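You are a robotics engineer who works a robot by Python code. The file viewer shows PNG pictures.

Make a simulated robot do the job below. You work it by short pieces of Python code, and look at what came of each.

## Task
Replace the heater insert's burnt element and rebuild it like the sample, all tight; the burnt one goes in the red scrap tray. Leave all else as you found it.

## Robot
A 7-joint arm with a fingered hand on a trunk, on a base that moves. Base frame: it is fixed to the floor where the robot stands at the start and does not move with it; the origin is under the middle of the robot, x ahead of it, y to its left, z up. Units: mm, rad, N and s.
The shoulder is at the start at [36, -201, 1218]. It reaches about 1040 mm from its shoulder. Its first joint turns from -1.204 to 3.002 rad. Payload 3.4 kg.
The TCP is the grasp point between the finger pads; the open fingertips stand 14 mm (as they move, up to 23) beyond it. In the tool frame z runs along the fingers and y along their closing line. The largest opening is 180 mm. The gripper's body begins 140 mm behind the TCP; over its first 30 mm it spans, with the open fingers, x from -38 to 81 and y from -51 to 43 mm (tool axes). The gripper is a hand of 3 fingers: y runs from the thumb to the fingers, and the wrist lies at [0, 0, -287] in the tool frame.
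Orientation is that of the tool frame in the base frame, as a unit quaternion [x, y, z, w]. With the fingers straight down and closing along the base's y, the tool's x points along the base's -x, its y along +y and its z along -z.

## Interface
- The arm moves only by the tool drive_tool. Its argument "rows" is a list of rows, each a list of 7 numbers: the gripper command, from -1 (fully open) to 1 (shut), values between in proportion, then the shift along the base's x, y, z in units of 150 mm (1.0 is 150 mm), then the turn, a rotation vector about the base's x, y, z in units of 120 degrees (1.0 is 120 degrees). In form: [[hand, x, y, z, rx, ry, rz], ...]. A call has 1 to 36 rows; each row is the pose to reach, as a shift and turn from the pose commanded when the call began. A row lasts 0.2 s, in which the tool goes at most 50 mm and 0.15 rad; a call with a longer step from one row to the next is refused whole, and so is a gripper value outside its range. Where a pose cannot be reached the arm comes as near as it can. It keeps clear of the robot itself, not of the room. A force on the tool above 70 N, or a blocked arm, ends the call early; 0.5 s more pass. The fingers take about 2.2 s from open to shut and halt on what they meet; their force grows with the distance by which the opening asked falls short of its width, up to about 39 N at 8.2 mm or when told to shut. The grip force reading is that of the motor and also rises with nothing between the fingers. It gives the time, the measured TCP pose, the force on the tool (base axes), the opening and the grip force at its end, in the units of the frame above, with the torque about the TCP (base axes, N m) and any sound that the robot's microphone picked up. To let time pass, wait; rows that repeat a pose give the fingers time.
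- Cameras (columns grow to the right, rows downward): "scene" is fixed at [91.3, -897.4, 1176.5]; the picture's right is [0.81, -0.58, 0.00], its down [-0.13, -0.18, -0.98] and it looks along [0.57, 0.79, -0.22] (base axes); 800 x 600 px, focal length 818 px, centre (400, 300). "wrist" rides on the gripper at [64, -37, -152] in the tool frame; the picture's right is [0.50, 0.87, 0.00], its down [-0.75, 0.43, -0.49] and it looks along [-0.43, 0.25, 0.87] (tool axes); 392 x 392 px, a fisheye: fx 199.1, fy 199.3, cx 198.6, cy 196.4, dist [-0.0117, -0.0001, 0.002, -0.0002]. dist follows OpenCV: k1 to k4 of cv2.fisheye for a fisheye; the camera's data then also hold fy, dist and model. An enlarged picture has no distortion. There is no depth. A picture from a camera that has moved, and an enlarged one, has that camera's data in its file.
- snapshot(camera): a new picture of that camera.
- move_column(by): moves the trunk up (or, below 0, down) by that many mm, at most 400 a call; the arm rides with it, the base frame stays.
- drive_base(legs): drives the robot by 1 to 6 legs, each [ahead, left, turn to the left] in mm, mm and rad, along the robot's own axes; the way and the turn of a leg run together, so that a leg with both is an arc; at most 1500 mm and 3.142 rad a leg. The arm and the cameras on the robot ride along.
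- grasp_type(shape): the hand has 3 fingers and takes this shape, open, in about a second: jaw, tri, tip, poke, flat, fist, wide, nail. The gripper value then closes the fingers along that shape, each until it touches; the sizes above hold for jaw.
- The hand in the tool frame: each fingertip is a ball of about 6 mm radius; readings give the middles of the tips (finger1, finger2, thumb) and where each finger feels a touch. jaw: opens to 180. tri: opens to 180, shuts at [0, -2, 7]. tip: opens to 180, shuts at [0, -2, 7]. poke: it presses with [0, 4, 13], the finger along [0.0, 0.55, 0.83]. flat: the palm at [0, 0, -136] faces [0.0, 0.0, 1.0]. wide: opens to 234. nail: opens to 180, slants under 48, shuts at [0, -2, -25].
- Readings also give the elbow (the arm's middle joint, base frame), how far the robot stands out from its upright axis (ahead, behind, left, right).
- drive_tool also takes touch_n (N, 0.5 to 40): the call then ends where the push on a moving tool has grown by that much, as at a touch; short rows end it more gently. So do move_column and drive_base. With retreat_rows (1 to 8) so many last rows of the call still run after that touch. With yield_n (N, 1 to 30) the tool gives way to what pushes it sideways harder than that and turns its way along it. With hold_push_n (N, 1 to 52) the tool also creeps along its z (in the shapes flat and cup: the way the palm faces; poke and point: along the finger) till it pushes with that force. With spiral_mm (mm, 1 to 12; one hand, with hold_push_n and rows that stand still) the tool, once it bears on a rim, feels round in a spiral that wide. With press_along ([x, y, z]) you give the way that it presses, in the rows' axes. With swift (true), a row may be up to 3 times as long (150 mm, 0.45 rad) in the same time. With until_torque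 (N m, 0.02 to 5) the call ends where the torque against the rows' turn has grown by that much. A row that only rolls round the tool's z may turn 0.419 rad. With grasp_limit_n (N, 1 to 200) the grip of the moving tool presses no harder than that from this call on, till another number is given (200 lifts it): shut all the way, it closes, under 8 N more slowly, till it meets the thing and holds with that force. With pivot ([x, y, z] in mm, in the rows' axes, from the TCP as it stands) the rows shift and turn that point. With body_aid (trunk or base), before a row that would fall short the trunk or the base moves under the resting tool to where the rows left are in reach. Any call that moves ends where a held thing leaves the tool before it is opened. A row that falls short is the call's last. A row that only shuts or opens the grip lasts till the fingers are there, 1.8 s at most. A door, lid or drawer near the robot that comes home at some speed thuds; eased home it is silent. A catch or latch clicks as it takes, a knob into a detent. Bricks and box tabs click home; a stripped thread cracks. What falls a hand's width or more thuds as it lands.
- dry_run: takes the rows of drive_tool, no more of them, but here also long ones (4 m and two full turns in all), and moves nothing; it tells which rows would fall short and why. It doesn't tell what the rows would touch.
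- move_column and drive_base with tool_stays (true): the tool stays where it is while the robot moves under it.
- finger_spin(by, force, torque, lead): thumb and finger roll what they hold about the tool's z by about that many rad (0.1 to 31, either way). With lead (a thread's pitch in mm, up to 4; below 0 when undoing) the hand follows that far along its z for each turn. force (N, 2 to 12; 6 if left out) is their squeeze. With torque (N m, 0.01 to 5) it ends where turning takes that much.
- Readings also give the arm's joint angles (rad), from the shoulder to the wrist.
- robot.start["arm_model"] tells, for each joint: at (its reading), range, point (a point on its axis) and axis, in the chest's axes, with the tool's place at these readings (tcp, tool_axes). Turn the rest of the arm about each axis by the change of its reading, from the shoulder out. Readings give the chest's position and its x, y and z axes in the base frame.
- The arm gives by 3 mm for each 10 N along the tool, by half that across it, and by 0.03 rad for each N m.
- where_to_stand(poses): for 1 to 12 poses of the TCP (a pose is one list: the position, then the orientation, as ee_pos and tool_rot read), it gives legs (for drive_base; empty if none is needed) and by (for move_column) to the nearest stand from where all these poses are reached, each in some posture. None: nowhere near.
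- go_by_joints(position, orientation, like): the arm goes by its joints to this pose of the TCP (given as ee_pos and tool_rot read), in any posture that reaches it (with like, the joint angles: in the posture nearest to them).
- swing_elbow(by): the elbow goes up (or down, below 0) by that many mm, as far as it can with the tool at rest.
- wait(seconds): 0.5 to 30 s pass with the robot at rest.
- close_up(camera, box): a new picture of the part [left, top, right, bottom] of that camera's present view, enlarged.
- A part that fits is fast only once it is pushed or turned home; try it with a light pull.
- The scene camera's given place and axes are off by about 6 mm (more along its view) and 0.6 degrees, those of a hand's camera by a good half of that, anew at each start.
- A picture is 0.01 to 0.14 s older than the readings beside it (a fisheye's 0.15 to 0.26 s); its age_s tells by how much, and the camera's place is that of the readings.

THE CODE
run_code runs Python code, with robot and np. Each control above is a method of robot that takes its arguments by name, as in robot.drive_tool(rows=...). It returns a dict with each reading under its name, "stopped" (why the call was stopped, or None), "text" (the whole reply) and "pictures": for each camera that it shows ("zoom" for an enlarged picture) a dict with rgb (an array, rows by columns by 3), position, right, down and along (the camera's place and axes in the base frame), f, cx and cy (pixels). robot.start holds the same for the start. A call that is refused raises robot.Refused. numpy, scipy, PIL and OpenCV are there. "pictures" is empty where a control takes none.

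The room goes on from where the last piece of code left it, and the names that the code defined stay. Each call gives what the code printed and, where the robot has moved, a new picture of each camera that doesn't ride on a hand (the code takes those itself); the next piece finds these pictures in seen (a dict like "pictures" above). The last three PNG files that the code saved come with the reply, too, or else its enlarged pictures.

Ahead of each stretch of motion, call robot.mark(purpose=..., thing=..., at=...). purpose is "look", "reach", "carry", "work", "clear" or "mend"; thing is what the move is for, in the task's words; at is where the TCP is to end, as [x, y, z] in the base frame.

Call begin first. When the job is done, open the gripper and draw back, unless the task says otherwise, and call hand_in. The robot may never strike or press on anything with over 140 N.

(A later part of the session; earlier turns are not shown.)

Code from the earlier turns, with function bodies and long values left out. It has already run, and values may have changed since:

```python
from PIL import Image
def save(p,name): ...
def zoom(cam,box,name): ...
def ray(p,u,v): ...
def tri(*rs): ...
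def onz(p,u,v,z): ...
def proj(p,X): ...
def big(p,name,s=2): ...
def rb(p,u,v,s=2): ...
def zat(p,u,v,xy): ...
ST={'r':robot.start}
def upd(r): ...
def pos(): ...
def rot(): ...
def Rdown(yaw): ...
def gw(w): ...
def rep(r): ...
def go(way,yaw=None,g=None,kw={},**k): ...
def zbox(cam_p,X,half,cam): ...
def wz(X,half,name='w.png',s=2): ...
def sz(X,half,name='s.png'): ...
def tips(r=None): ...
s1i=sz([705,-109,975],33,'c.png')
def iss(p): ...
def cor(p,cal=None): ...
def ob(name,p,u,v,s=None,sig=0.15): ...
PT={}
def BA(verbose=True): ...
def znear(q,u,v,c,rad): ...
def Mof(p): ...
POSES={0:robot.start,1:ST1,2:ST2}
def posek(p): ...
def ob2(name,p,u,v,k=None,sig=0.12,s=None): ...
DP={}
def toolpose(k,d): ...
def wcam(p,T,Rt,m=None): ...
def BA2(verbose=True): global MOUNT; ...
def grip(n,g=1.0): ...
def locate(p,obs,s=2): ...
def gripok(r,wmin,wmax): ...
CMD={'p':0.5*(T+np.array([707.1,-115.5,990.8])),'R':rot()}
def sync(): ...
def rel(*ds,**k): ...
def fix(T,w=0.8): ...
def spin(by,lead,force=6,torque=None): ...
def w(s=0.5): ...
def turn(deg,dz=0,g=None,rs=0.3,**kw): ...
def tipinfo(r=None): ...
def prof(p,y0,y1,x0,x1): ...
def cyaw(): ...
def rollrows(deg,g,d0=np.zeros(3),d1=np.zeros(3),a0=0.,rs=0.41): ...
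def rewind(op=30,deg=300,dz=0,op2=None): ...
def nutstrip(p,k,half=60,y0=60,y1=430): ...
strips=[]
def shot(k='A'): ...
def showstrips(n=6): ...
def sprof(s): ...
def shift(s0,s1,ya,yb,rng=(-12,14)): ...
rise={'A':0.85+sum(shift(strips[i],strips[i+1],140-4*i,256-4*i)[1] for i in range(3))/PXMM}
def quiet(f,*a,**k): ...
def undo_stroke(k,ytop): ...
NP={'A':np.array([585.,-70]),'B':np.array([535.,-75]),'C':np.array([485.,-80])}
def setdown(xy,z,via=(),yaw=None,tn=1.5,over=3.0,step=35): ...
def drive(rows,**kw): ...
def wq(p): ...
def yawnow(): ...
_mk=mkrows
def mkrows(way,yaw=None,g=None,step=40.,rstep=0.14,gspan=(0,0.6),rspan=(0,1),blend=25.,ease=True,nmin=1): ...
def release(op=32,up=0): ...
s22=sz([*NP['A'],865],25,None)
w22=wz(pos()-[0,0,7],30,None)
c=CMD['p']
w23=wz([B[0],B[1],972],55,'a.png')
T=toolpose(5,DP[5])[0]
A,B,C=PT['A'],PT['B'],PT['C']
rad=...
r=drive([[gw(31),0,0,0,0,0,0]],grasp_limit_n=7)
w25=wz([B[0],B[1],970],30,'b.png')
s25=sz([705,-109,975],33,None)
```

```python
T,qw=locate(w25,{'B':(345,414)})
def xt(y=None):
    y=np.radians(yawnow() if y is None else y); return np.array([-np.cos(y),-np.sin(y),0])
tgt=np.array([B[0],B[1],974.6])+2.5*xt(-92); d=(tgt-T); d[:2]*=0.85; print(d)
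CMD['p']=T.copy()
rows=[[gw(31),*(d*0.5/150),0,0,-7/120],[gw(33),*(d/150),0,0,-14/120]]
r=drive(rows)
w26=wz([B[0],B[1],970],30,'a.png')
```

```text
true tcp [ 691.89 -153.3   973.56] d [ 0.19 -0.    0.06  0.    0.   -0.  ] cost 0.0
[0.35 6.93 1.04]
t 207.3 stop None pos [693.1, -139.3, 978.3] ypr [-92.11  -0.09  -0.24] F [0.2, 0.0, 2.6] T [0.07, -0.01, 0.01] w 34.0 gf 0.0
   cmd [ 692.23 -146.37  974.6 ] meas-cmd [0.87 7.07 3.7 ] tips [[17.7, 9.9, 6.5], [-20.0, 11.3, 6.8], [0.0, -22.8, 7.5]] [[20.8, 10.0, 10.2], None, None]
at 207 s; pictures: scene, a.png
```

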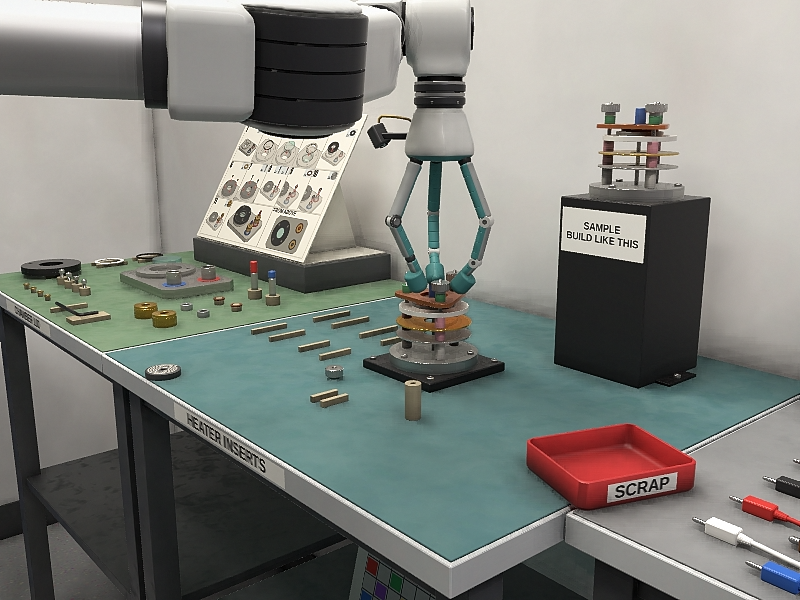

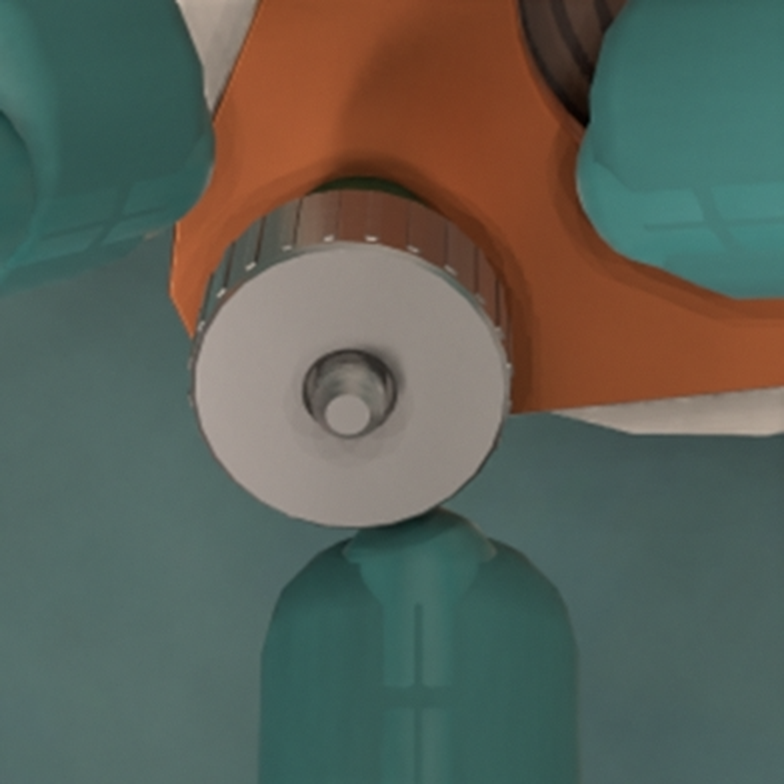

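```python
CMD['p']=np.array([692.56,-140.7,975.64])
tgt=np.array([B[0],B[1],974.6])+2.0*xt(-122); d=tgt-CMD['p']; print(d)
rows=[[gw(33),*(d*[s,s,s*s]/150),0,0,-30*s/120] for s in (0.25,0.5,0.75,1)]
r=drive(rows)
w26=wz([B[0],B[1],970],30,'a.png')
```

```text
[ 0.71 -5.25 -1.04]
t 208.8 stop None pos [692.9, -143.8, 973.9] ypr [-122.1    -0.31    0.09] F [0.8, -0.5, 0.9] T [0.04, 0.02, -0.04] w 34.0 gf 0.2
   cmd [ 693.27 -145.95  974.6 ] meas-cmd [-0.37  2.15 -0.7 ] tips [[18.6, 10.4, 7.5], [-20.0, 11.3, 6.8], [0.0, -22.8, 7.5]] None
at 209 s; pictures: scene, a.png
```

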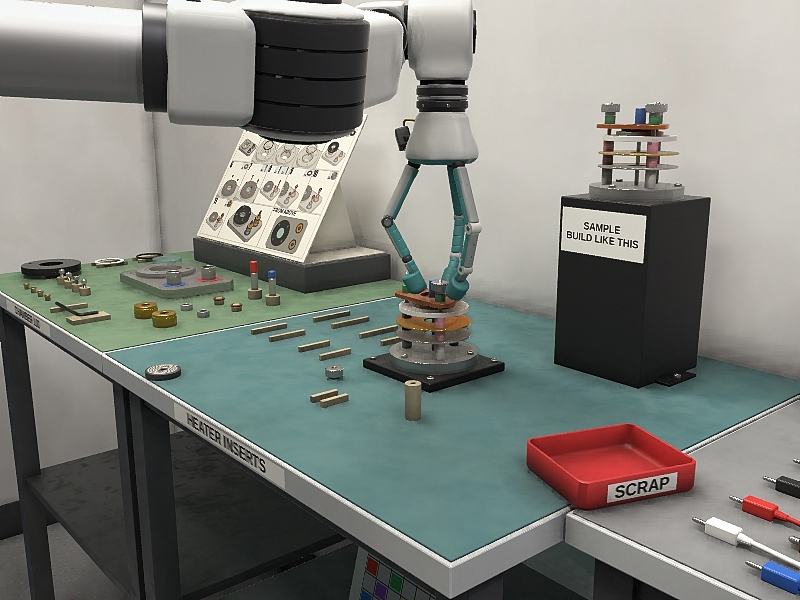

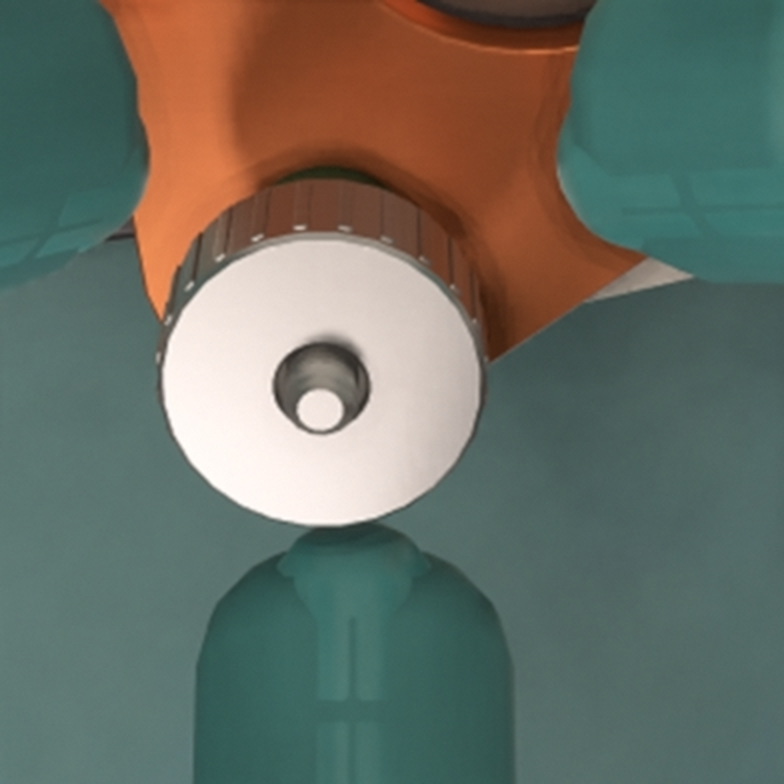

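```python
T,qw=locate(w26,{'B':(320,409)}); print('offset along x_t',(T-B)@xt())
r=drive([[1,0,0,0,0,0,0]],grasp_limit_n=7); rad,ang,zz=tipinfo()
if rad.mean()>13.3:
    d=np.array([B[0],B[1],974.6])-CMD['p']
    rows=[[1,*(d*s/150),0,0,45*s/120] for s in (0.5,1)]
    r=drive(rows,grasp_limit_n=18); rad,ang,zz=tipinfo()
w24=wz([B[0],B[1],970],30,'a.png'); s24=sz([705,-109,975],33,'b.png')
```

```text
true tcp [ 694.21 -144.89  974.38] d [ 1.31 -1.09  0.48  0.    0.    0.  ] cost 2.0
offset along x_t 3.3967712020358642
t 210.3 stop None pos [693.0, -143.6, 974.4] ypr [-121.95   -0.26   -0.01] F [0.9, -0.6, -0.2] T [0.02, 0.0, 0.02] w 18.0 gf 5.3
   cmd [ 693.27 -145.95  974.6 ] meas-cmd [-0.27  2.35 -0.2 ] tips [[9.6, 6.0, 7.3], [-14.8, 8.9, 7.0], [-0.5, -14.7, 7.4]] [[5.6, 3.2, 7.6], [-12.1, 5.8, 7.8], [-1.8, -11.0, 6.9]]
   r [11.32 17.27 14.71] ang [ 2.01 -1.02 -1.95] z [7.3 7.  7.4]
t 211.4 stop None pos [691.9, -144.7, 972.7] ypr [-76.76  -0.05  -0.25] F [-1.4, 4.3, 0.1] T [0.02, 0.01, -0.07] w 15.7 gf 17.4
   cmd [ 692.21 -147.65  974.6 ] meas-cmd [-0.31  2.95 -1.9 ] tips [[0.9, 9.2, 4.8], [-12.3, 2.3, 4.5], [0.2, -10.6, 4.9]] [[0.6, 8.7, 6.4], [-11.5, 2.8, 4.5], [0.6, -12.3, 5.2]]
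   r [ 9.24 12.51 10.6 ] ang [54.41 19.41  1.08] z [4.8 4.5 4.9]
at 212 s; pictures: scene, a.png, b.png
```

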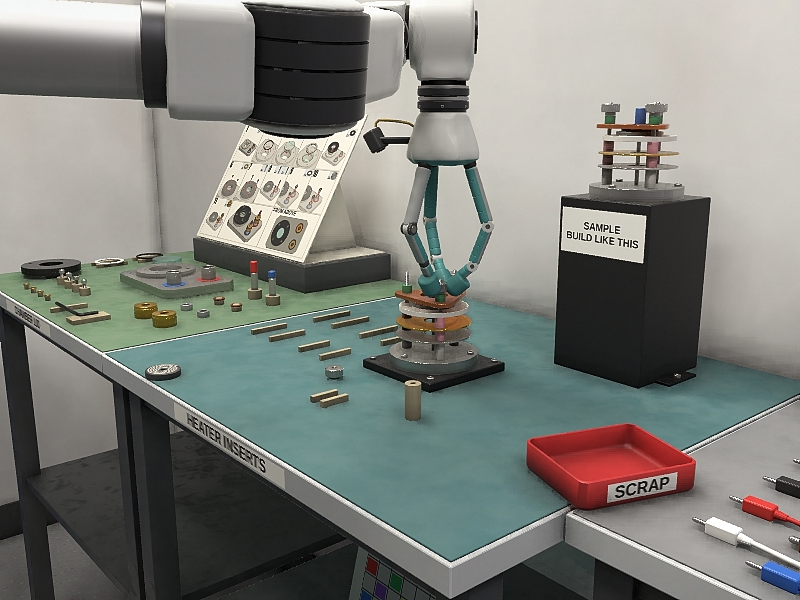

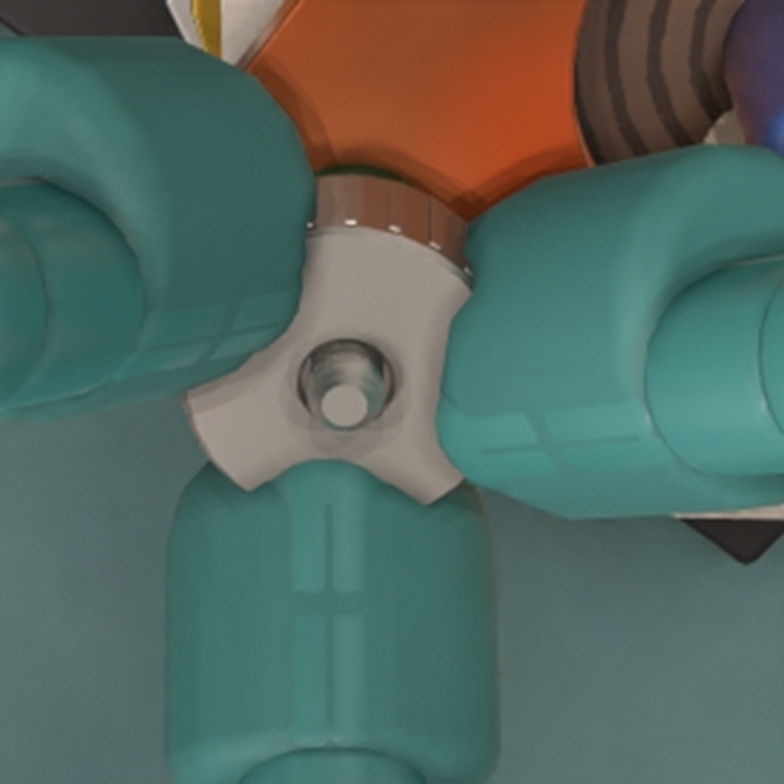

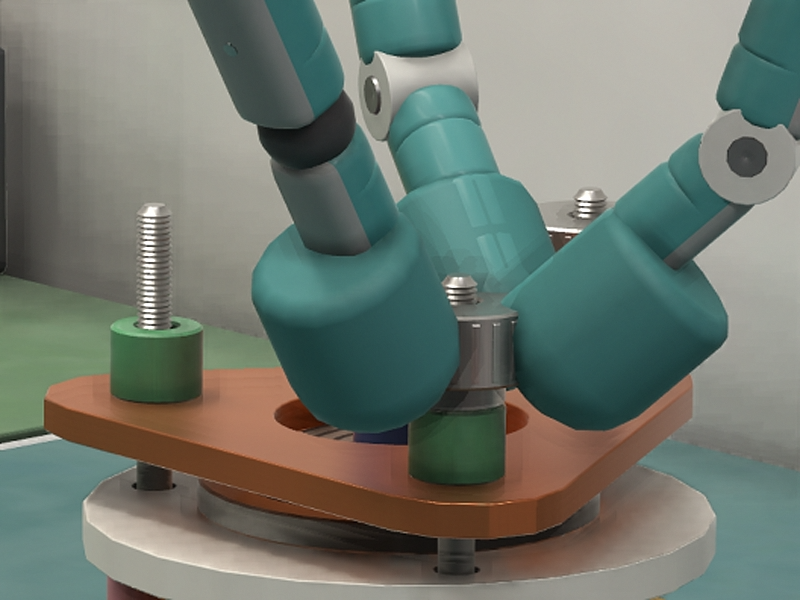

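```python
r=drive([[gw(30),0,0,0,0,0,0]],grasp_limit_n=7)
r=drive([[gw(30),0,-0.7/150,0,0,0,-16/120],[gw(34),0,-1.0/150,0,0,0,-32/120]])
s25=sz([705,-109,975],33,None)
for p in (s1i,s25): print(prof(p,310,330,445,470)); print(prof(p,380,416,445,470))
Image.fromarray(np.hstack([p['rgb'][265:425,365:555] for p in (s1i,s25)])).resize((1140,480),Image.LANCZOS).save('c.png')
r=drive([[1,0,0,0,0,0,0]],grasp_limit_n=7); rad,ang,zz=tipinfo()
if rad.mean()>13.3:
    r=turn(50,rs=0.3,grasp_limit_n=12); rad,ang,zz=tipinfo()
w24=wz([B[0],B[1],970],30,'a.png'); s24=sz([705,-109,975],33,'b.png')
```

```text
t 213.8 stop None pos [692.9, -147.9, 974.8] ypr [-77.09   0.09  -0.07] F [-0.4, -0.7, 1.5] T [0.05, -0.02, 0.0] w 31.1 gf 0.0
   cmd [ 692.21 -147.65  974.6 ] meas-cmd [ 0.69 -0.25  0.2 ] tips [[17.9, 10.9, 7.2], [-18.3, 9.7, 7.6], [0.1, -21.5, 6.7]] None
t 214.9 stop None pos [692.2, -148.2, 972.9] ypr [-108.71   -0.03   -0.16] F [0.3, -0.7, -0.5] T [0.01, 0.0, -0.01] w 34.2 gf 0.0
   cmd [ 692.21 -148.65  974.6 ] meas-cmd [-0.01  0.45 -1.7 ] tips [[21.2, 11.4, 7.4], [-19.8, 10.9, 6.6], [-0.5, -22.8, 6.8]] None
[128. 131. 134. 136. 135. 117. 160. 229. 239. 239. 205. 106.  55.  84.  99. 116. 122.  96.  80.  86.]
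[85. 85. 85. 82. 81. 84. 86. 84. 77. 63. 50. 46. 45. 46. 46. 47. 46. 47. 47. 46. 47. 46. 47. 47. 47. 47. 47. 56. 66. 67. 44. 22. 37. 44. 42. 50.]
[119. 121. 125. 125. 125. 123. 146. 177. 195. 163. 106.  84.  74.  83. 121. 134. 110.  87.  76.  82.]
[84. 83. 80. 79. 81. 84. 89. 82. 64. 54. 48. 43. 43. 44. 44. 44. 44. 44. 44. 44. 44. 44. 44. 44. 44. 45. 48. 58. 64. 58. 38. 24. 37. 42. 39. 45.]
t 216.2 stop None pos [692.1, -148.0, 973.0] ypr [-108.64   -0.03   -0.16] F [-0.5, 1.0, -0.2] T [-0.01, 0.03, 0.0] w 19.2 gf 4.9
   cmd [ 692.21 -148.65  974.6 ] meas-cmd [-0.11  0.65 -1.6 ] tips [[13.1, 6.9, 6.5], [-12.0, 6.9, 7.9], [0.3, -17.1, 7.3]] [[9.4, 5.2, 6.9], [-7.2, 4.4, 7.3], [0.5, -12.0, 6.7]]
   r [14.81 13.84 17.1 ] ang [-2.22  0.1   1.01] z [6.5 7.9 7.3]
t 217.6 stop None pos [693.4, -148.5, 974.6] ypr [-59.08  -0.24   0.27] F [1.9, 0.2, -0.8] T [-0.01, -0.05, 0.0] w 17.5 gf 10.2
   cmd [ 692.21 -148.65  974.6 ] meas-cmd [1.19 0.15 0.  ] tips [[11.7, 7.9, 7.2], [-9.7, 5.7, 6.1], [-0.5, -12.6, 5.9]] [[8.7, 7.1, 7.0], [-6.7, 2.8, 5.9], [-0.3, -10.5, 6.5]]
   r [14.12 11.25 12.61] ang [ 4.03 -0.44 -2.27] z [7.2 6.1 5.9]
at 218 s; pictures: scene, c.png, a.png, b.png
```

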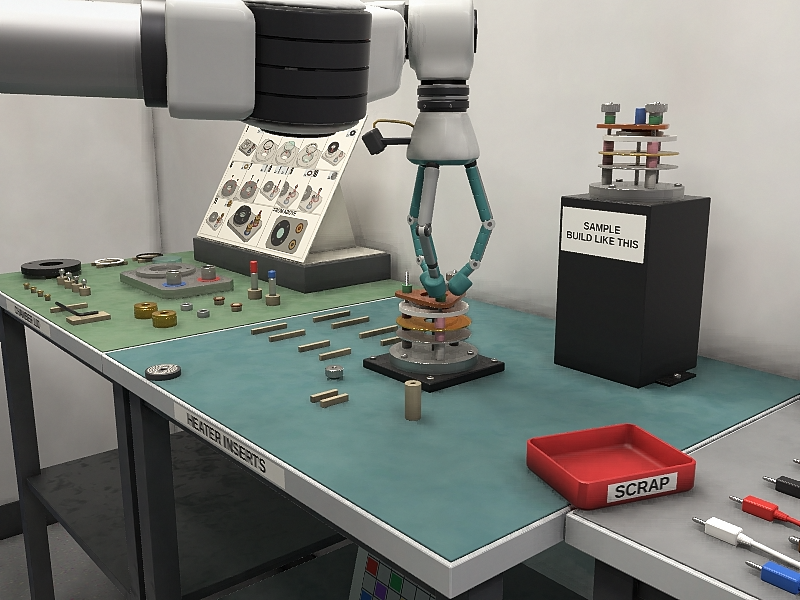

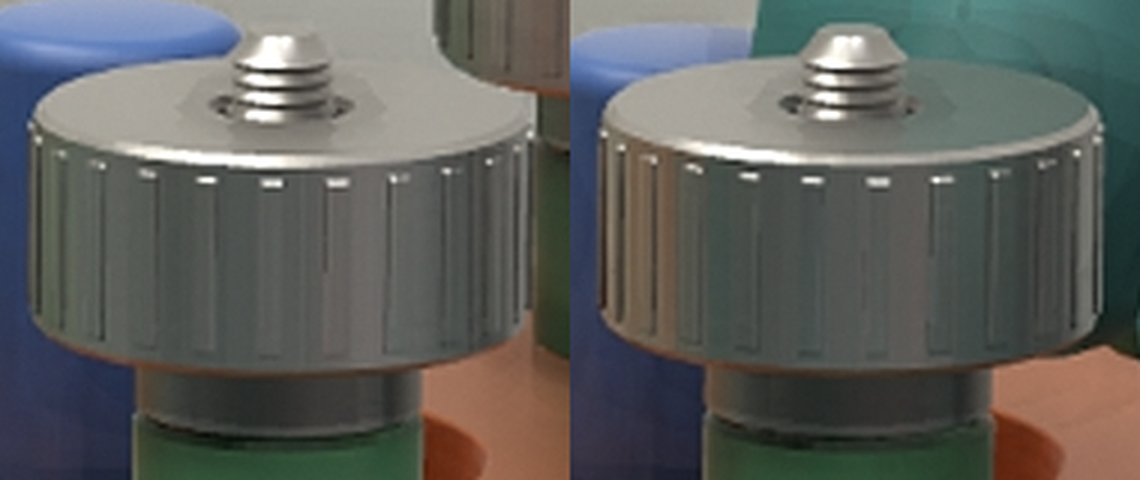

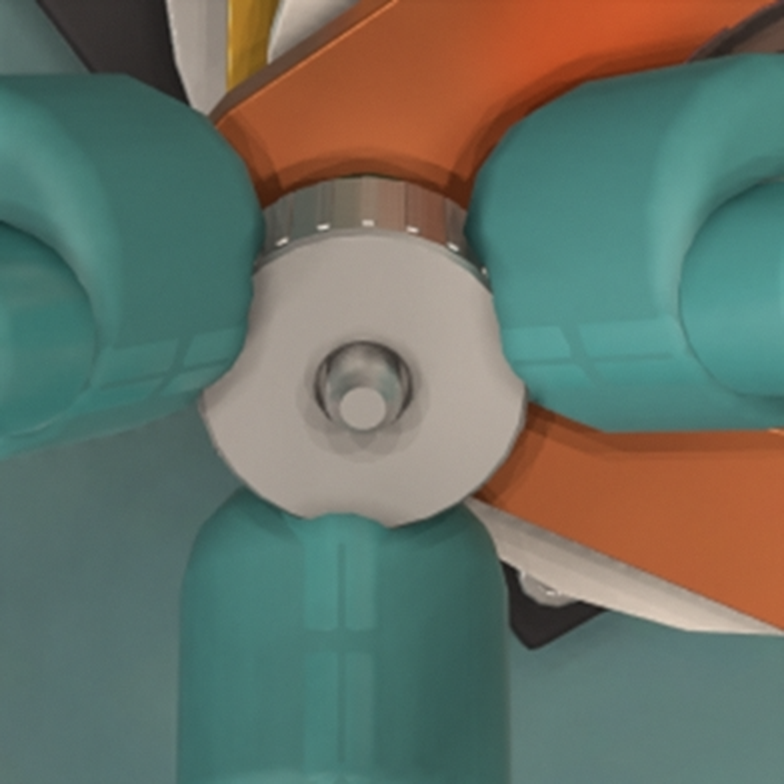

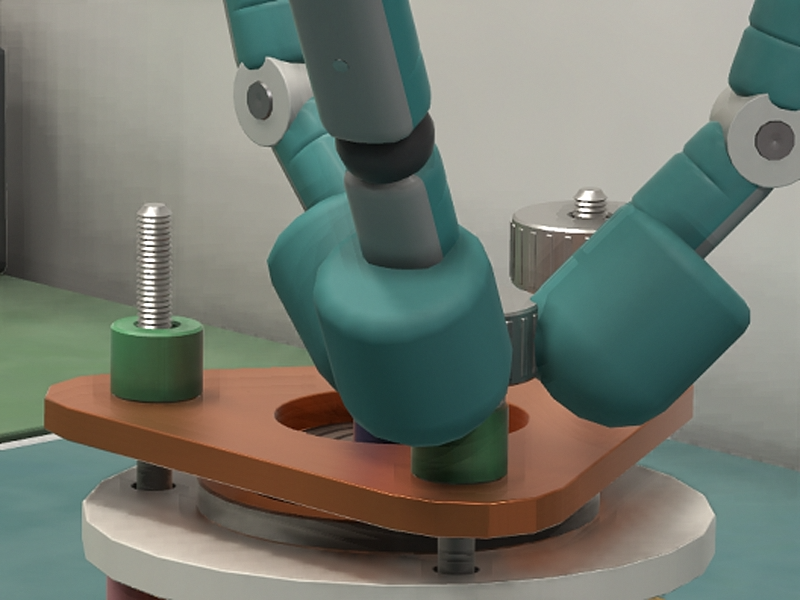

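```python
d=np.array([B[0]+0.7,B[1]-0.4,975.2])-CMD['p']
r=drive(rollrows(114-yawnow(),1,d1=d),grasp_limit_n=4); tipinfo()
r=rewind(30)
strips.append(nutstrip(s1i,'B',80)); shot('B')
c,d=shift(strips[-2],strips[-1],228,344); rise['B']=d/7.5; print(c,rise)
PX={'A':7.056,'B':float(np.abs(proj(cor(s1i),B+[0,0,1])-proj(cor(s1i),B))[1]),'C':float(np.abs(proj(cor(s1i),C+[0,0,1])-proj(cor(s1i),C))[1])}; print(PX)
def undo_stroke(k,ytop,lim=4):
    dz=974.8+rise[k]-CMD['p'][2]
    r=quiet(drive,[[gw(18),0,0,0,0,0,0]]+rollrows(300,gw(18),d1=np.array([0,0,dz+0.6])),grasp_limit_n=lim)
    rad,ang,zz=quiet(tipinfo); info=(r['stopped'],r['ee_pos'],r['force'],r['wrist_torque'][2],np.round(rad,1).tolist())
    if r['stopped']: print(info); return None
    r=quiet(rewind,30); shot(k)
    y0=int(ytop-rise[k]*PX[k]); c,d=shift(strips[-2],strips[-1],max(0,y0),y0+116); rise[k]+=d/PX[k]
    print(info,'corr %.2f up %.2f total %.2f'%(c,d/PX[k],rise[k])); return d/PX[k]
if 0.3<rise['B']<0.9:
    for i in range(4):
        d=undo_stroke('B',228)
        if d is None or not 0.35<d<0.95 or rise['B']>2.55: break
showstrips()
```

```text
t 219.9 stop None pos [690.8, -148.2, 974.6] ypr [114.24  -0.48   0.31] F [-5.2, 0.5, 1.2] T [0.0, 0.01, -0.06] w 19.3 gf 4.2
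   cmd [ 692.91 -148.05  975.2 ] meas-cmd [-2.11 -0.15 -0.6 ] tips [[10.0, 7.6, 6.1], [-11.4, 7.5, 6.7], [0.5, -14.7, 6.8]] [[7.6, 5.4, 5.4], [-7.8, 6.0, 7.7], [-0.5, -10.3, 6.5]]
   r [12.56 13.65 14.71] ang [ 7.23 -3.34  1.95] z [6.1 6.7 6.8]
t 225.3 stop None pos [692.2, -147.2, 974.0] ypr [174.16  -0.36  -0.33] F [0.1, 0.6, -0.4] T [0.01, -0.01, -0.01] w 28.7 gf 0.0
   cmd [ 692.91 -148.05  975.2 ] meas-cmd [-0.71  0.85 -1.2 ] tips [[18.0, 11.7, 7.7], [-18.0, 11.2, 6.7], [-0.3, -21.3, 6.9]] None
0.9010579052849957 {'A': np.float64(3.1033234749208796), 'B': np.float64(0.46666666666665935)}
{'A': 7.056, 'B': 7.371321899206123, 'C': 6.98934073180078}
(None, [692.2, -147.9, 975.2], [0.2, 0.4, -0.2], 0.0, [13.4, 15.8, 13.6]) corr 0.95 up 0.60 total 1.06
(None, [691.8, -147.9, 975.4], [-1.3, -1.0, 1.8], 0.0, [14.9, 15.6, 15.5]) corr 0.97 up 0.62 total 1.69
(None, [692.2, -147.9, 976.7], [-2.0, 1.0, 0.8], 0.02, [15.7, 14.5, 14.0]) corr 0.97 up 0.62 total 2.31
(None, [691.0, -148.2, 977.6], [-1.3, 0.7, 0.2], 0.0, [14.5, 15.6, 16.1]) corr 0.94 up 0.62 total 2.94
at 259 s; pictures: scene, a.png
```

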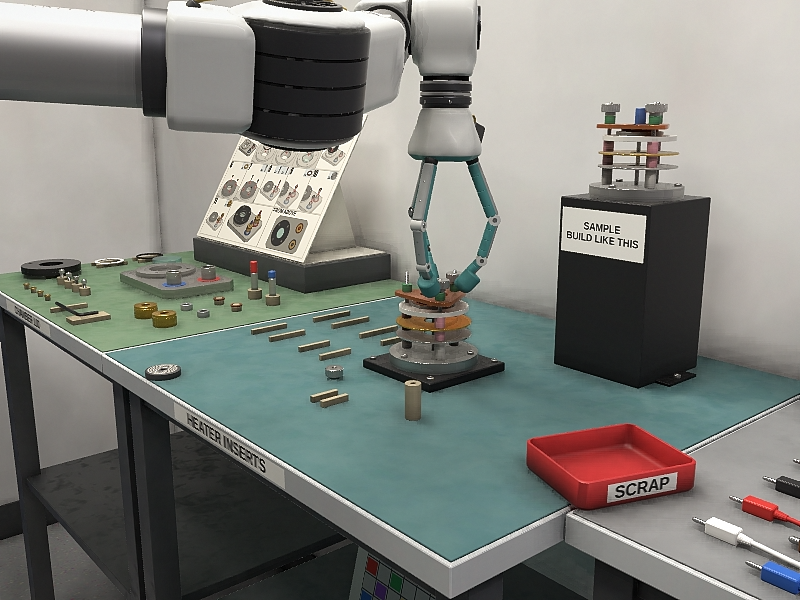

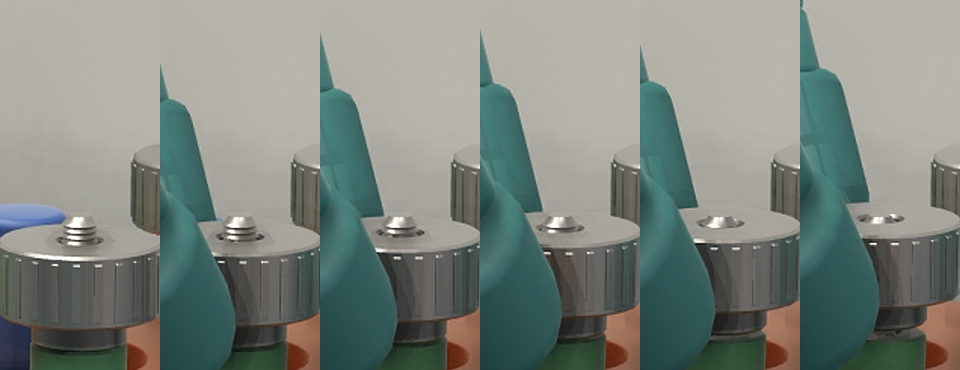

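```python
robot.mark(purpose='carry',thing='second thumb nut, to the mat',at=[*NP['B'],866])
r=drive([[gw(18),0,0,0,0,0,0]]+rollrows(220,gw(18),d1=np.array([0,0,978.3-CMD['p'][2]])),grasp_limit_n=4); tipinfo()
r=rel([0,0,24],step=8,kw=dict(touch_n=4)); tipinfo()
s20=sz([705,-109,975],33,'b.png'); w20=wz(pos()-[0,0,7],40,'a.png')
```

```text
t 262.7 stop None pos [691.5, -148.3, 977.8] ypr [33.97 -0.21  0.3 ] F [-2.2, 1.4, -0.4] T [-0.01, 0.0, 0.01] w 22.0 gf 3.8
   cmd [ 692.91 -148.05  978.3 ] meas-cmd [-1.41 -0.25 -0.5 ] tips [[12.8, 7.5, 5.9], [-12.2, 7.6, 6.9], [0.4, -14.7, 5.7]] [[8.6, 5.3, 6.7], [-9.3, 5.0, 5.7], [0.1, -9.7, 6.5]]
   r [14.84 14.37 14.71] ang [ 0.37 -1.92  1.56] z [5.9 6.9 5.7]
t 264.3 stop None pos [693.4, -148.0, 1002.8] ypr [34.08 -0.33 -0.1 ] F [-0.3, 0.1, -0.1] T [0.01, -0.02, -0.01] w 22.6 gf 3.5
   cmd [ 692.91 -148.05 1002.3 ] meas-cmd [0.49 0.05 0.5 ] tips [[12.1, 7.1, 5.9], [-14.4, 7.3, 6.9], [0.1, -16.3, 5.2]] [[7.5, 3.7, 6.1], [-9.7, 4.4, 6.9], [0.1, -11.9, 5.8]]
   r [14.03 16.14 16.3 ] ang [0.4  3.12 0.35] z [5.9 6.9 5.2]
at 264 s; pictures: scene, b.png, a.png
```

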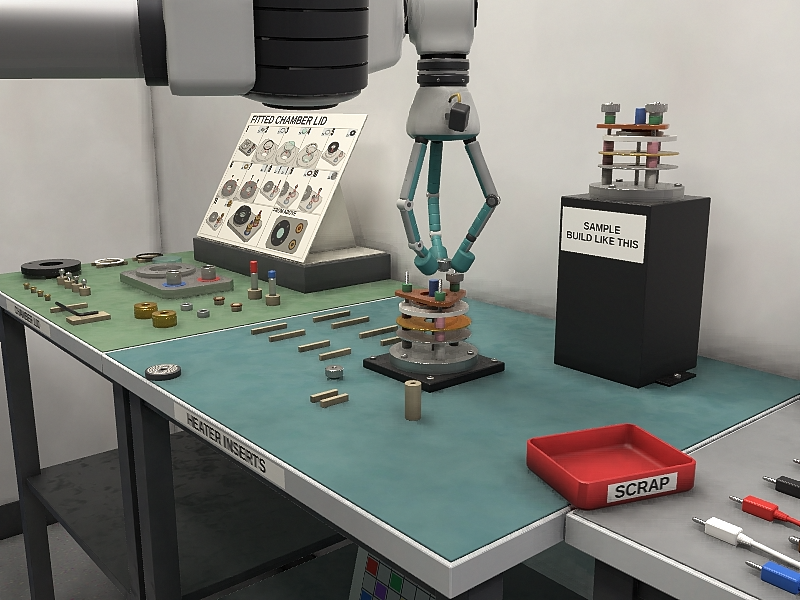

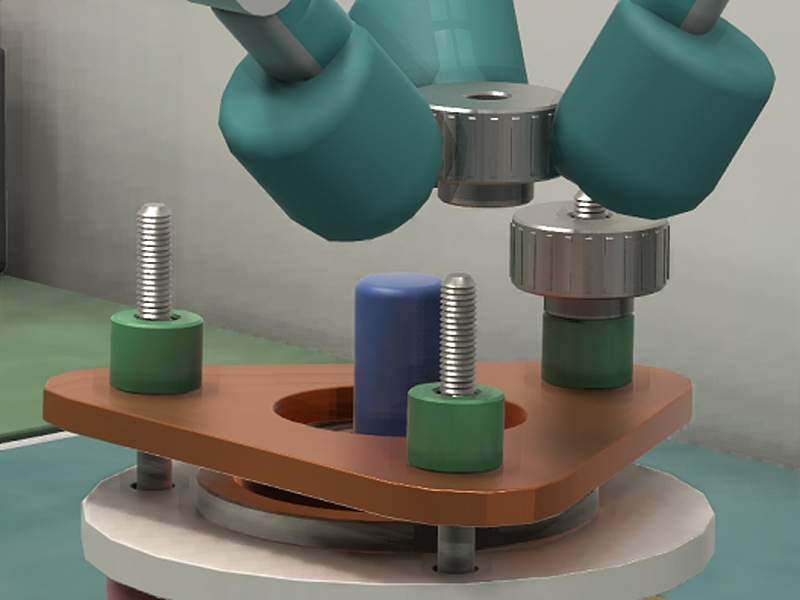

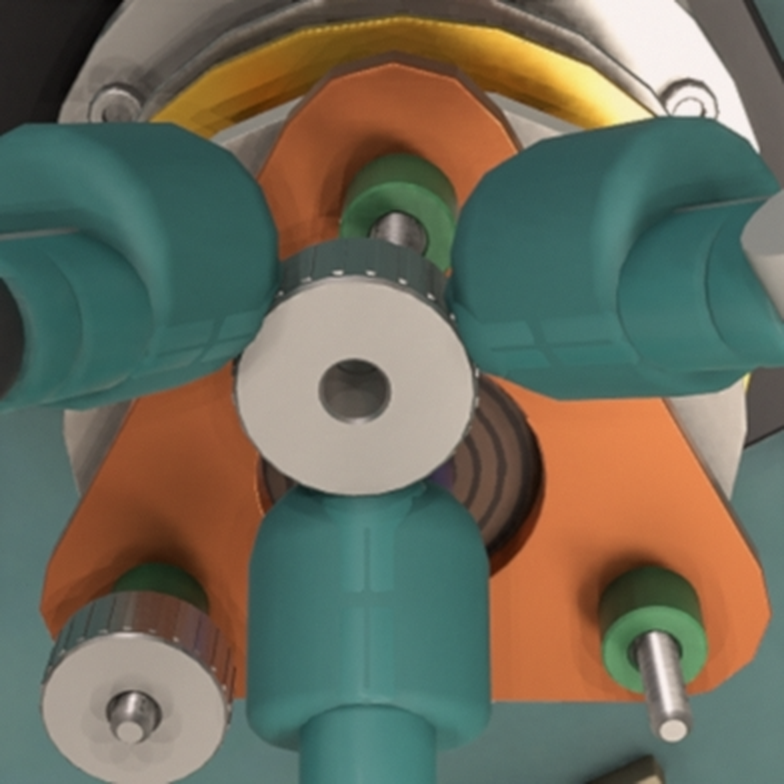

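```python
def place_nut(k,via):
    r=setdown(NP[k],866.3,via=via,yaw=34)
    s=sz([*NP[k],865],25,'b.png'); return r,s
r,s=place_nut('B',[[600,-110,1005]]); tipinfo()
w21=wz(pos()-[0,0,7],30,'a.png')
```

```text
t 266.8 stop None pos [535.6, -73.3, 874.2] ypr [34.08 -0.18  0.19] F [0.0, 0.1, -1.0] T [-0.01, 0.02, -0.01] w 22.6 gf 3.4
   cmd [535.  -75.  872.3] meas-cmd [0.6 1.7 1.9] tips [[12.1, 7.1, 5.9], [-13.1, 7.2, 6.7], [0.1, -16.3, 5.2]] [[9.4, 3.6, 5.8], [-9.9, 3.7, 7.2], [0.1, -12.5, 6.1]]
t 267.8 stop None pos [535.1, -75.1, 865.9] ypr [34.08 -0.21  0.3 ] F [0.1, -0.1, 0.2] T [0.03, 0.02, 0.0] w 22.6 gf 3.3
   cmd [535.  -75.  863.3] meas-cmd [ 0.1 -0.1  2.6] tips [[13.2, 7.2, 5.3], [-13.1, 7.2, 6.7], [0.1, -16.3, 5.2]] [[8.8, 3.9, 6.2], [-9.6, 3.7, 6.8], [-0.4, -12.1, 6.0]]
   r [15.04 14.95 16.3 ] ang [-1.39  1.21  0.35] z [5.3 6.7 5.2]
at 268 s; pictures: scene, b.png, a.png
```

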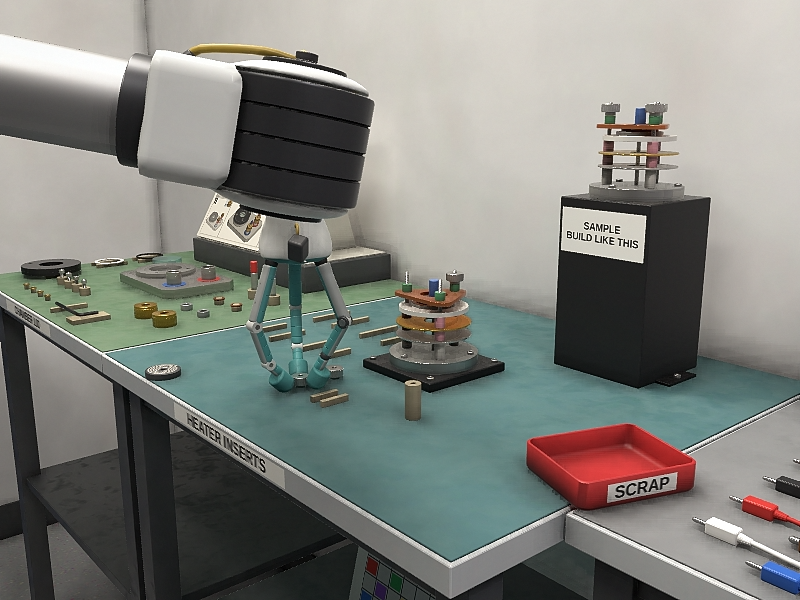

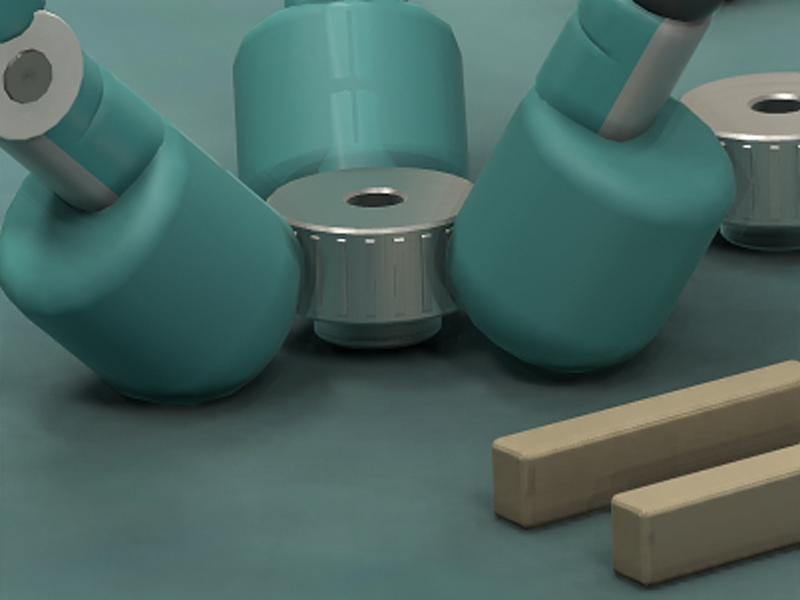

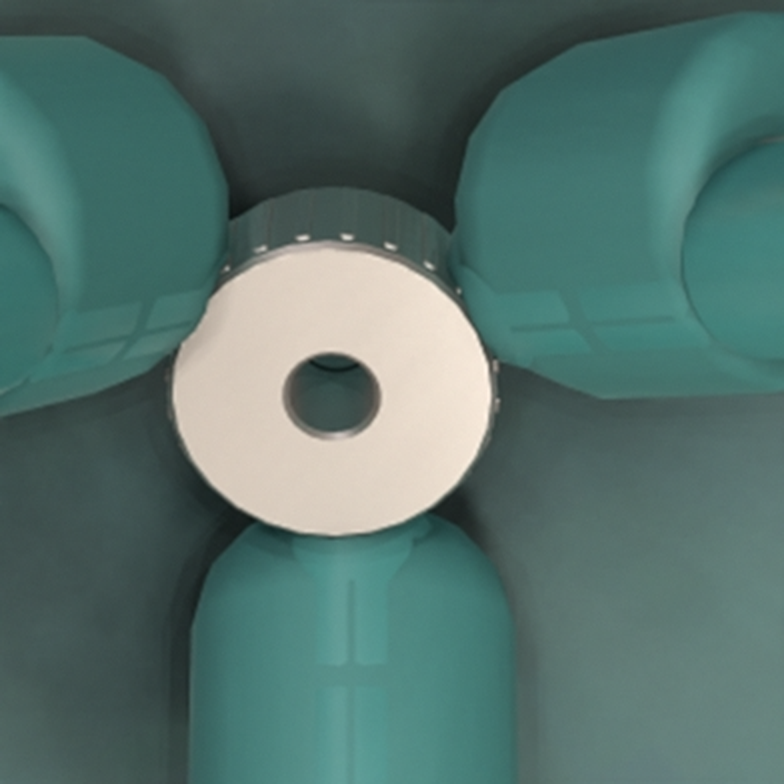

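```python
X,e=tri(ray(cor(s),376,197),ray(wq(w21),332/2,396/2)); print(X,e)
assert X[2]<865.3
robot.mark(purpose='clear',thing='second thumb nut',at=[535,-75,900])
r=release(32)
CMD['p'][2]=pos()[2]*0.7+0.3*CMD['p'][2]
robot.mark(purpose='reach',thing='third thumb nut',at=[C[0],C[1],975])
c=CMD['p']
r=go([[c[0],c[1],930],[600,-95,1008],[C[0],C[1],1008],[C[0],C[1],990]],-146,gw(36),blend=20)
print(r['joint angles'],r['elbow'])
w23=wz([C[0]-15,C[1],972],62,'a.png'); s23=sz([705,-109,975],33,'b.png')
```

```text
[536.09 -76.5  865.1 ] [0.33, 0.33]
t 269.1 stop None pos [535.1, -75.2, 865.4] ypr [34.08 -0.29  0.15] F [-1.1, 0.3, -0.8] T [0.05, 0.0, 0.01] w 31.5 gf 0.1
   cmd [535.  -75.  863.3] meas-cmd [ 0.1 -0.2  2.1] tips [[18.9, 11.4, 6.5], [-18.8, 10.8, 6.6], [-0.2, -22.1, 8.6]] None
t 274.1 stop None pos [742.7, -111.4, 988.6] ypr [-145.67   -0.15   -0.29] F [0.3, 0.6, -0.2] T [0.02, 0.0, -0.03] w 34.1 gf 0.0
   cmd [ 743.43 -112.45  990.  ] meas-cmd [-0.73  1.05 -1.4 ] tips [[21.3, 11.4, 7.9], [-21.6, 11.6, 6.3], [0.3, -24.5, 8.0]] None
[1.583, 0.264, -1.344, 1.018, 1.426, -1.74, 1.709] [413.1, -271.0, 1223.4]
at 274 s; pictures: scene, a.png, b.png
```

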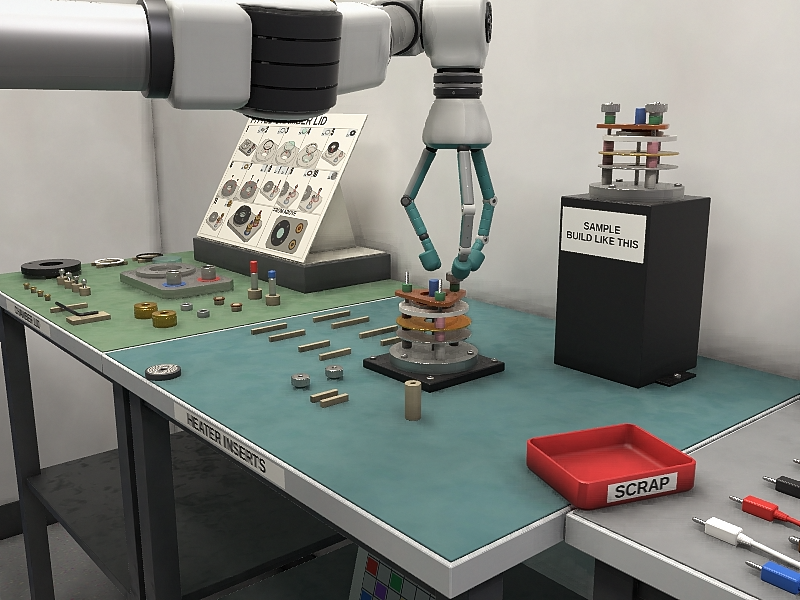

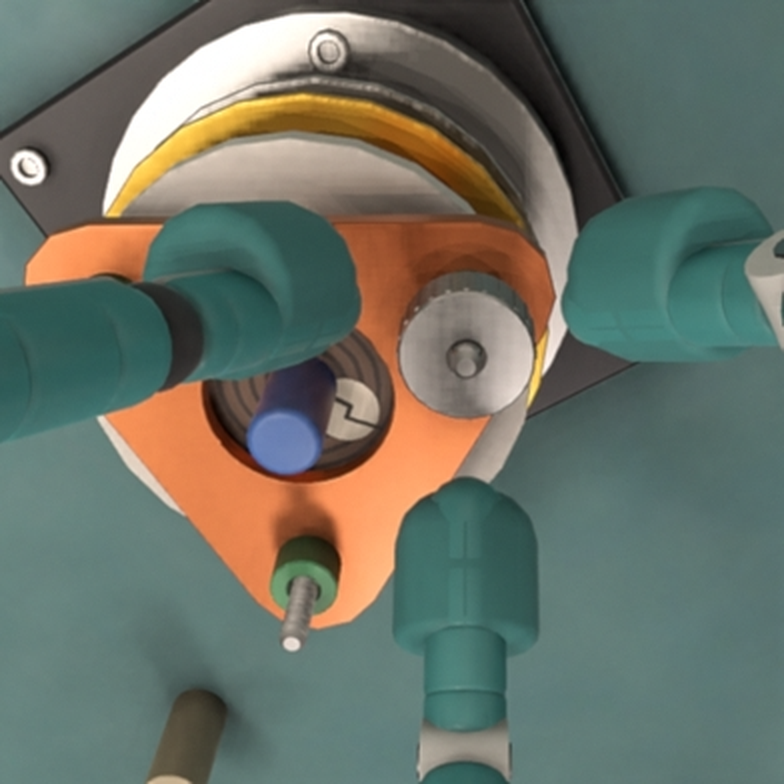

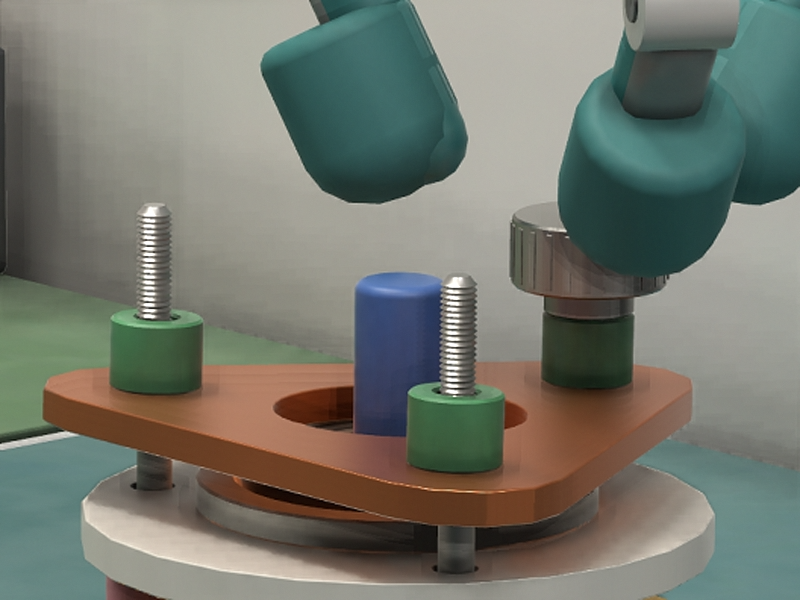

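```python
T,qw=locate(w23,{'C':(465,366),'B':(291,643)}); fix(T)
tgt=np.array([C[0],C[1],974.4])+3.0*xt()
r=go([tgt+[0,0,6],tgt],step=8,blend=3)
robot.mark(purpose='work',thing='undo the third thumb nut',at=[C[0],C[1],978])
r=drive([[1,0,0,0,0,0,0]],grasp_limit_n=7); rad,ang,zz=tipinfo()
if rad.mean()>13.3:
    d=np.array([C[0],C[1],974.4])-CMD['p']
    rows=[[1,*(d*s/150),0,0,46*s/120] for s in (0.5,1)]
    r=drive(rows,grasp_limit_n=17,until_torque=0.3); rad,ang,zz=tipinfo()
w24=wz([C[0],C[1],970],30,'a.png'); s24=sz([705,-109,975],33,'b.png')
```

```text
true tcp [ 743.12 -112.37  988.5 ] d [ 0.42 -0.97 -0.1  -0.01  0.01  0.1 ] cost 2.7
t 275.1 stop None pos [746.9, -110.1, 975.3] ypr [-145.67   -0.19   -0.18] F [-0.8, 0.5, 0.2] T [0.01, -0.02, 0.03] w 34.1 gf 0.1
   cmd [ 745.92 -110.77  974.4 ] meas-cmd [0.98 0.67 0.9 ] tips [[21.3, 11.4, 7.9], [-21.6, 11.6, 6.3], [0.3, -24.5, 8.0]] None
t 276.3 stop None pos [746.9, -109.9, 975.0] ypr [-145.56   -0.15   -0.29] F [-1.5, 0.5, 0.2] T [-0.02, 0.01, -0.02] w 14.9 gf 4.6
   cmd [ 745.92 -110.77  974.4 ] meas-cmd [0.98 0.87 0.6 ] tips [[11.0, 6.2, 7.1], [-15.4, 9.0, 6.3], [0.1, -12.6, 8.1]] [[6.1, 4.8, 7.4], [-12.0, 6.5, 6.7], [-1.0, -9.4, 8.0]]
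   r [12.63 17.84 12.6 ] ang [-0.59 -0.3   0.45] z [7.1 6.3 8.1]
t 277.4 stop None pos [742.9, -106.1, 974.3] ypr [-100.3     0.21   -0.43] F [-2.1, 8.9, -0.2] T [0.04, 0.02, -0.18] w 14.6 gf 17.0
   cmd [ 743.43 -112.45  974.4 ] meas-cmd [-0.53  6.35 -0.1 ] tips [[5.3, 8.8, 6.8], [-18.6, 3.1, 7.1], [0.5, -10.7, 7.4]] [[1.1, 6.2, 6.6], [-15.3, 3.0, 7.3], [-2.0, -9.0, 6.5]]
   r [10.27 18.86 10.71] ang [28.94 20.54  2.68] z [6.8 7.1 7.4]
at 278 s; pictures: scene, a.png, b.png
```

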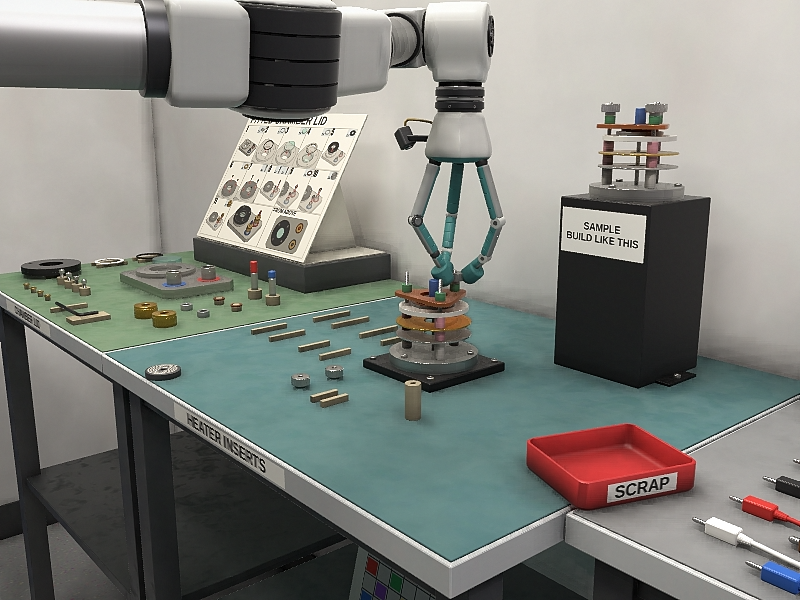

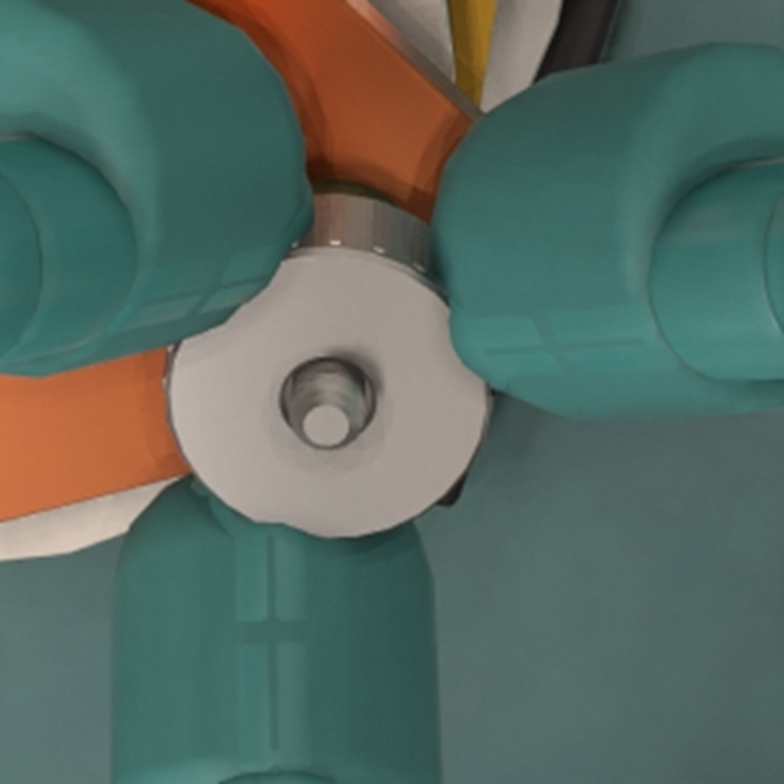

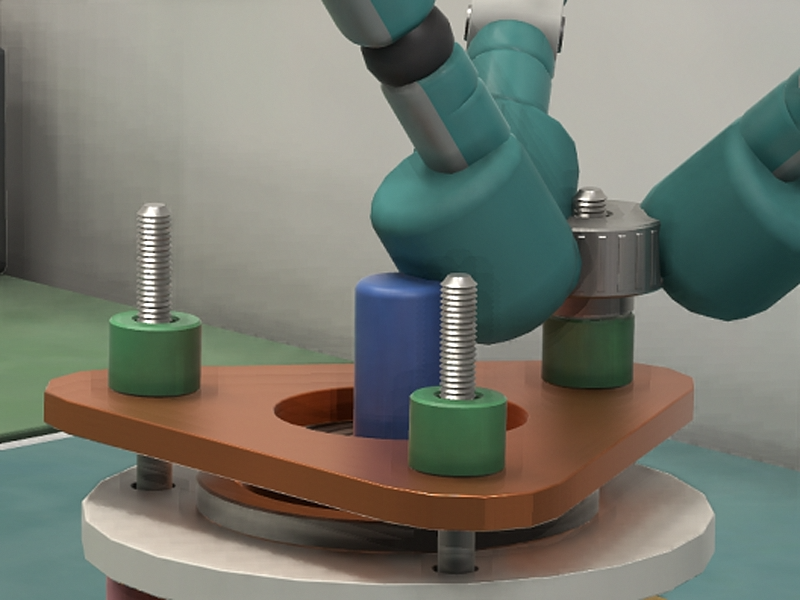

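```python
r=turn(46,rs=0.41,grasp_limit_n=13); rad,ang,zz=tipinfo()
w24=wz([C[0],C[1],970],30,'a.png'); s24=sz([705,-109,975],33,'b.png')
```

```text
t 278.8 stop None pos [740.2, -113.5, 973.6] ypr [-54.     0.1   -0.31] F [-8.1, -3.3, 0.3] T [-0.02, 0.07, -0.03] w 12.3 gf 13.0
   cmd [ 743.43 -112.45  974.4 ] meas-cmd [-3.23 -1.05 -0.8 ] tips [[5.5, -14.6, 1.6], [-12.1, 7.9, 7.2], [-0.2, -8.7, 6.2]] [None, [-9.9, 5.8, 7.1], [1.1, -10.0, 5.9]]
   r [15.6  14.45  8.7 ] ang [-99.36  -3.14  -1.32] z [1.6 7.2 6.2]
at 279 s; pictures: scene, a.png, b.png
```

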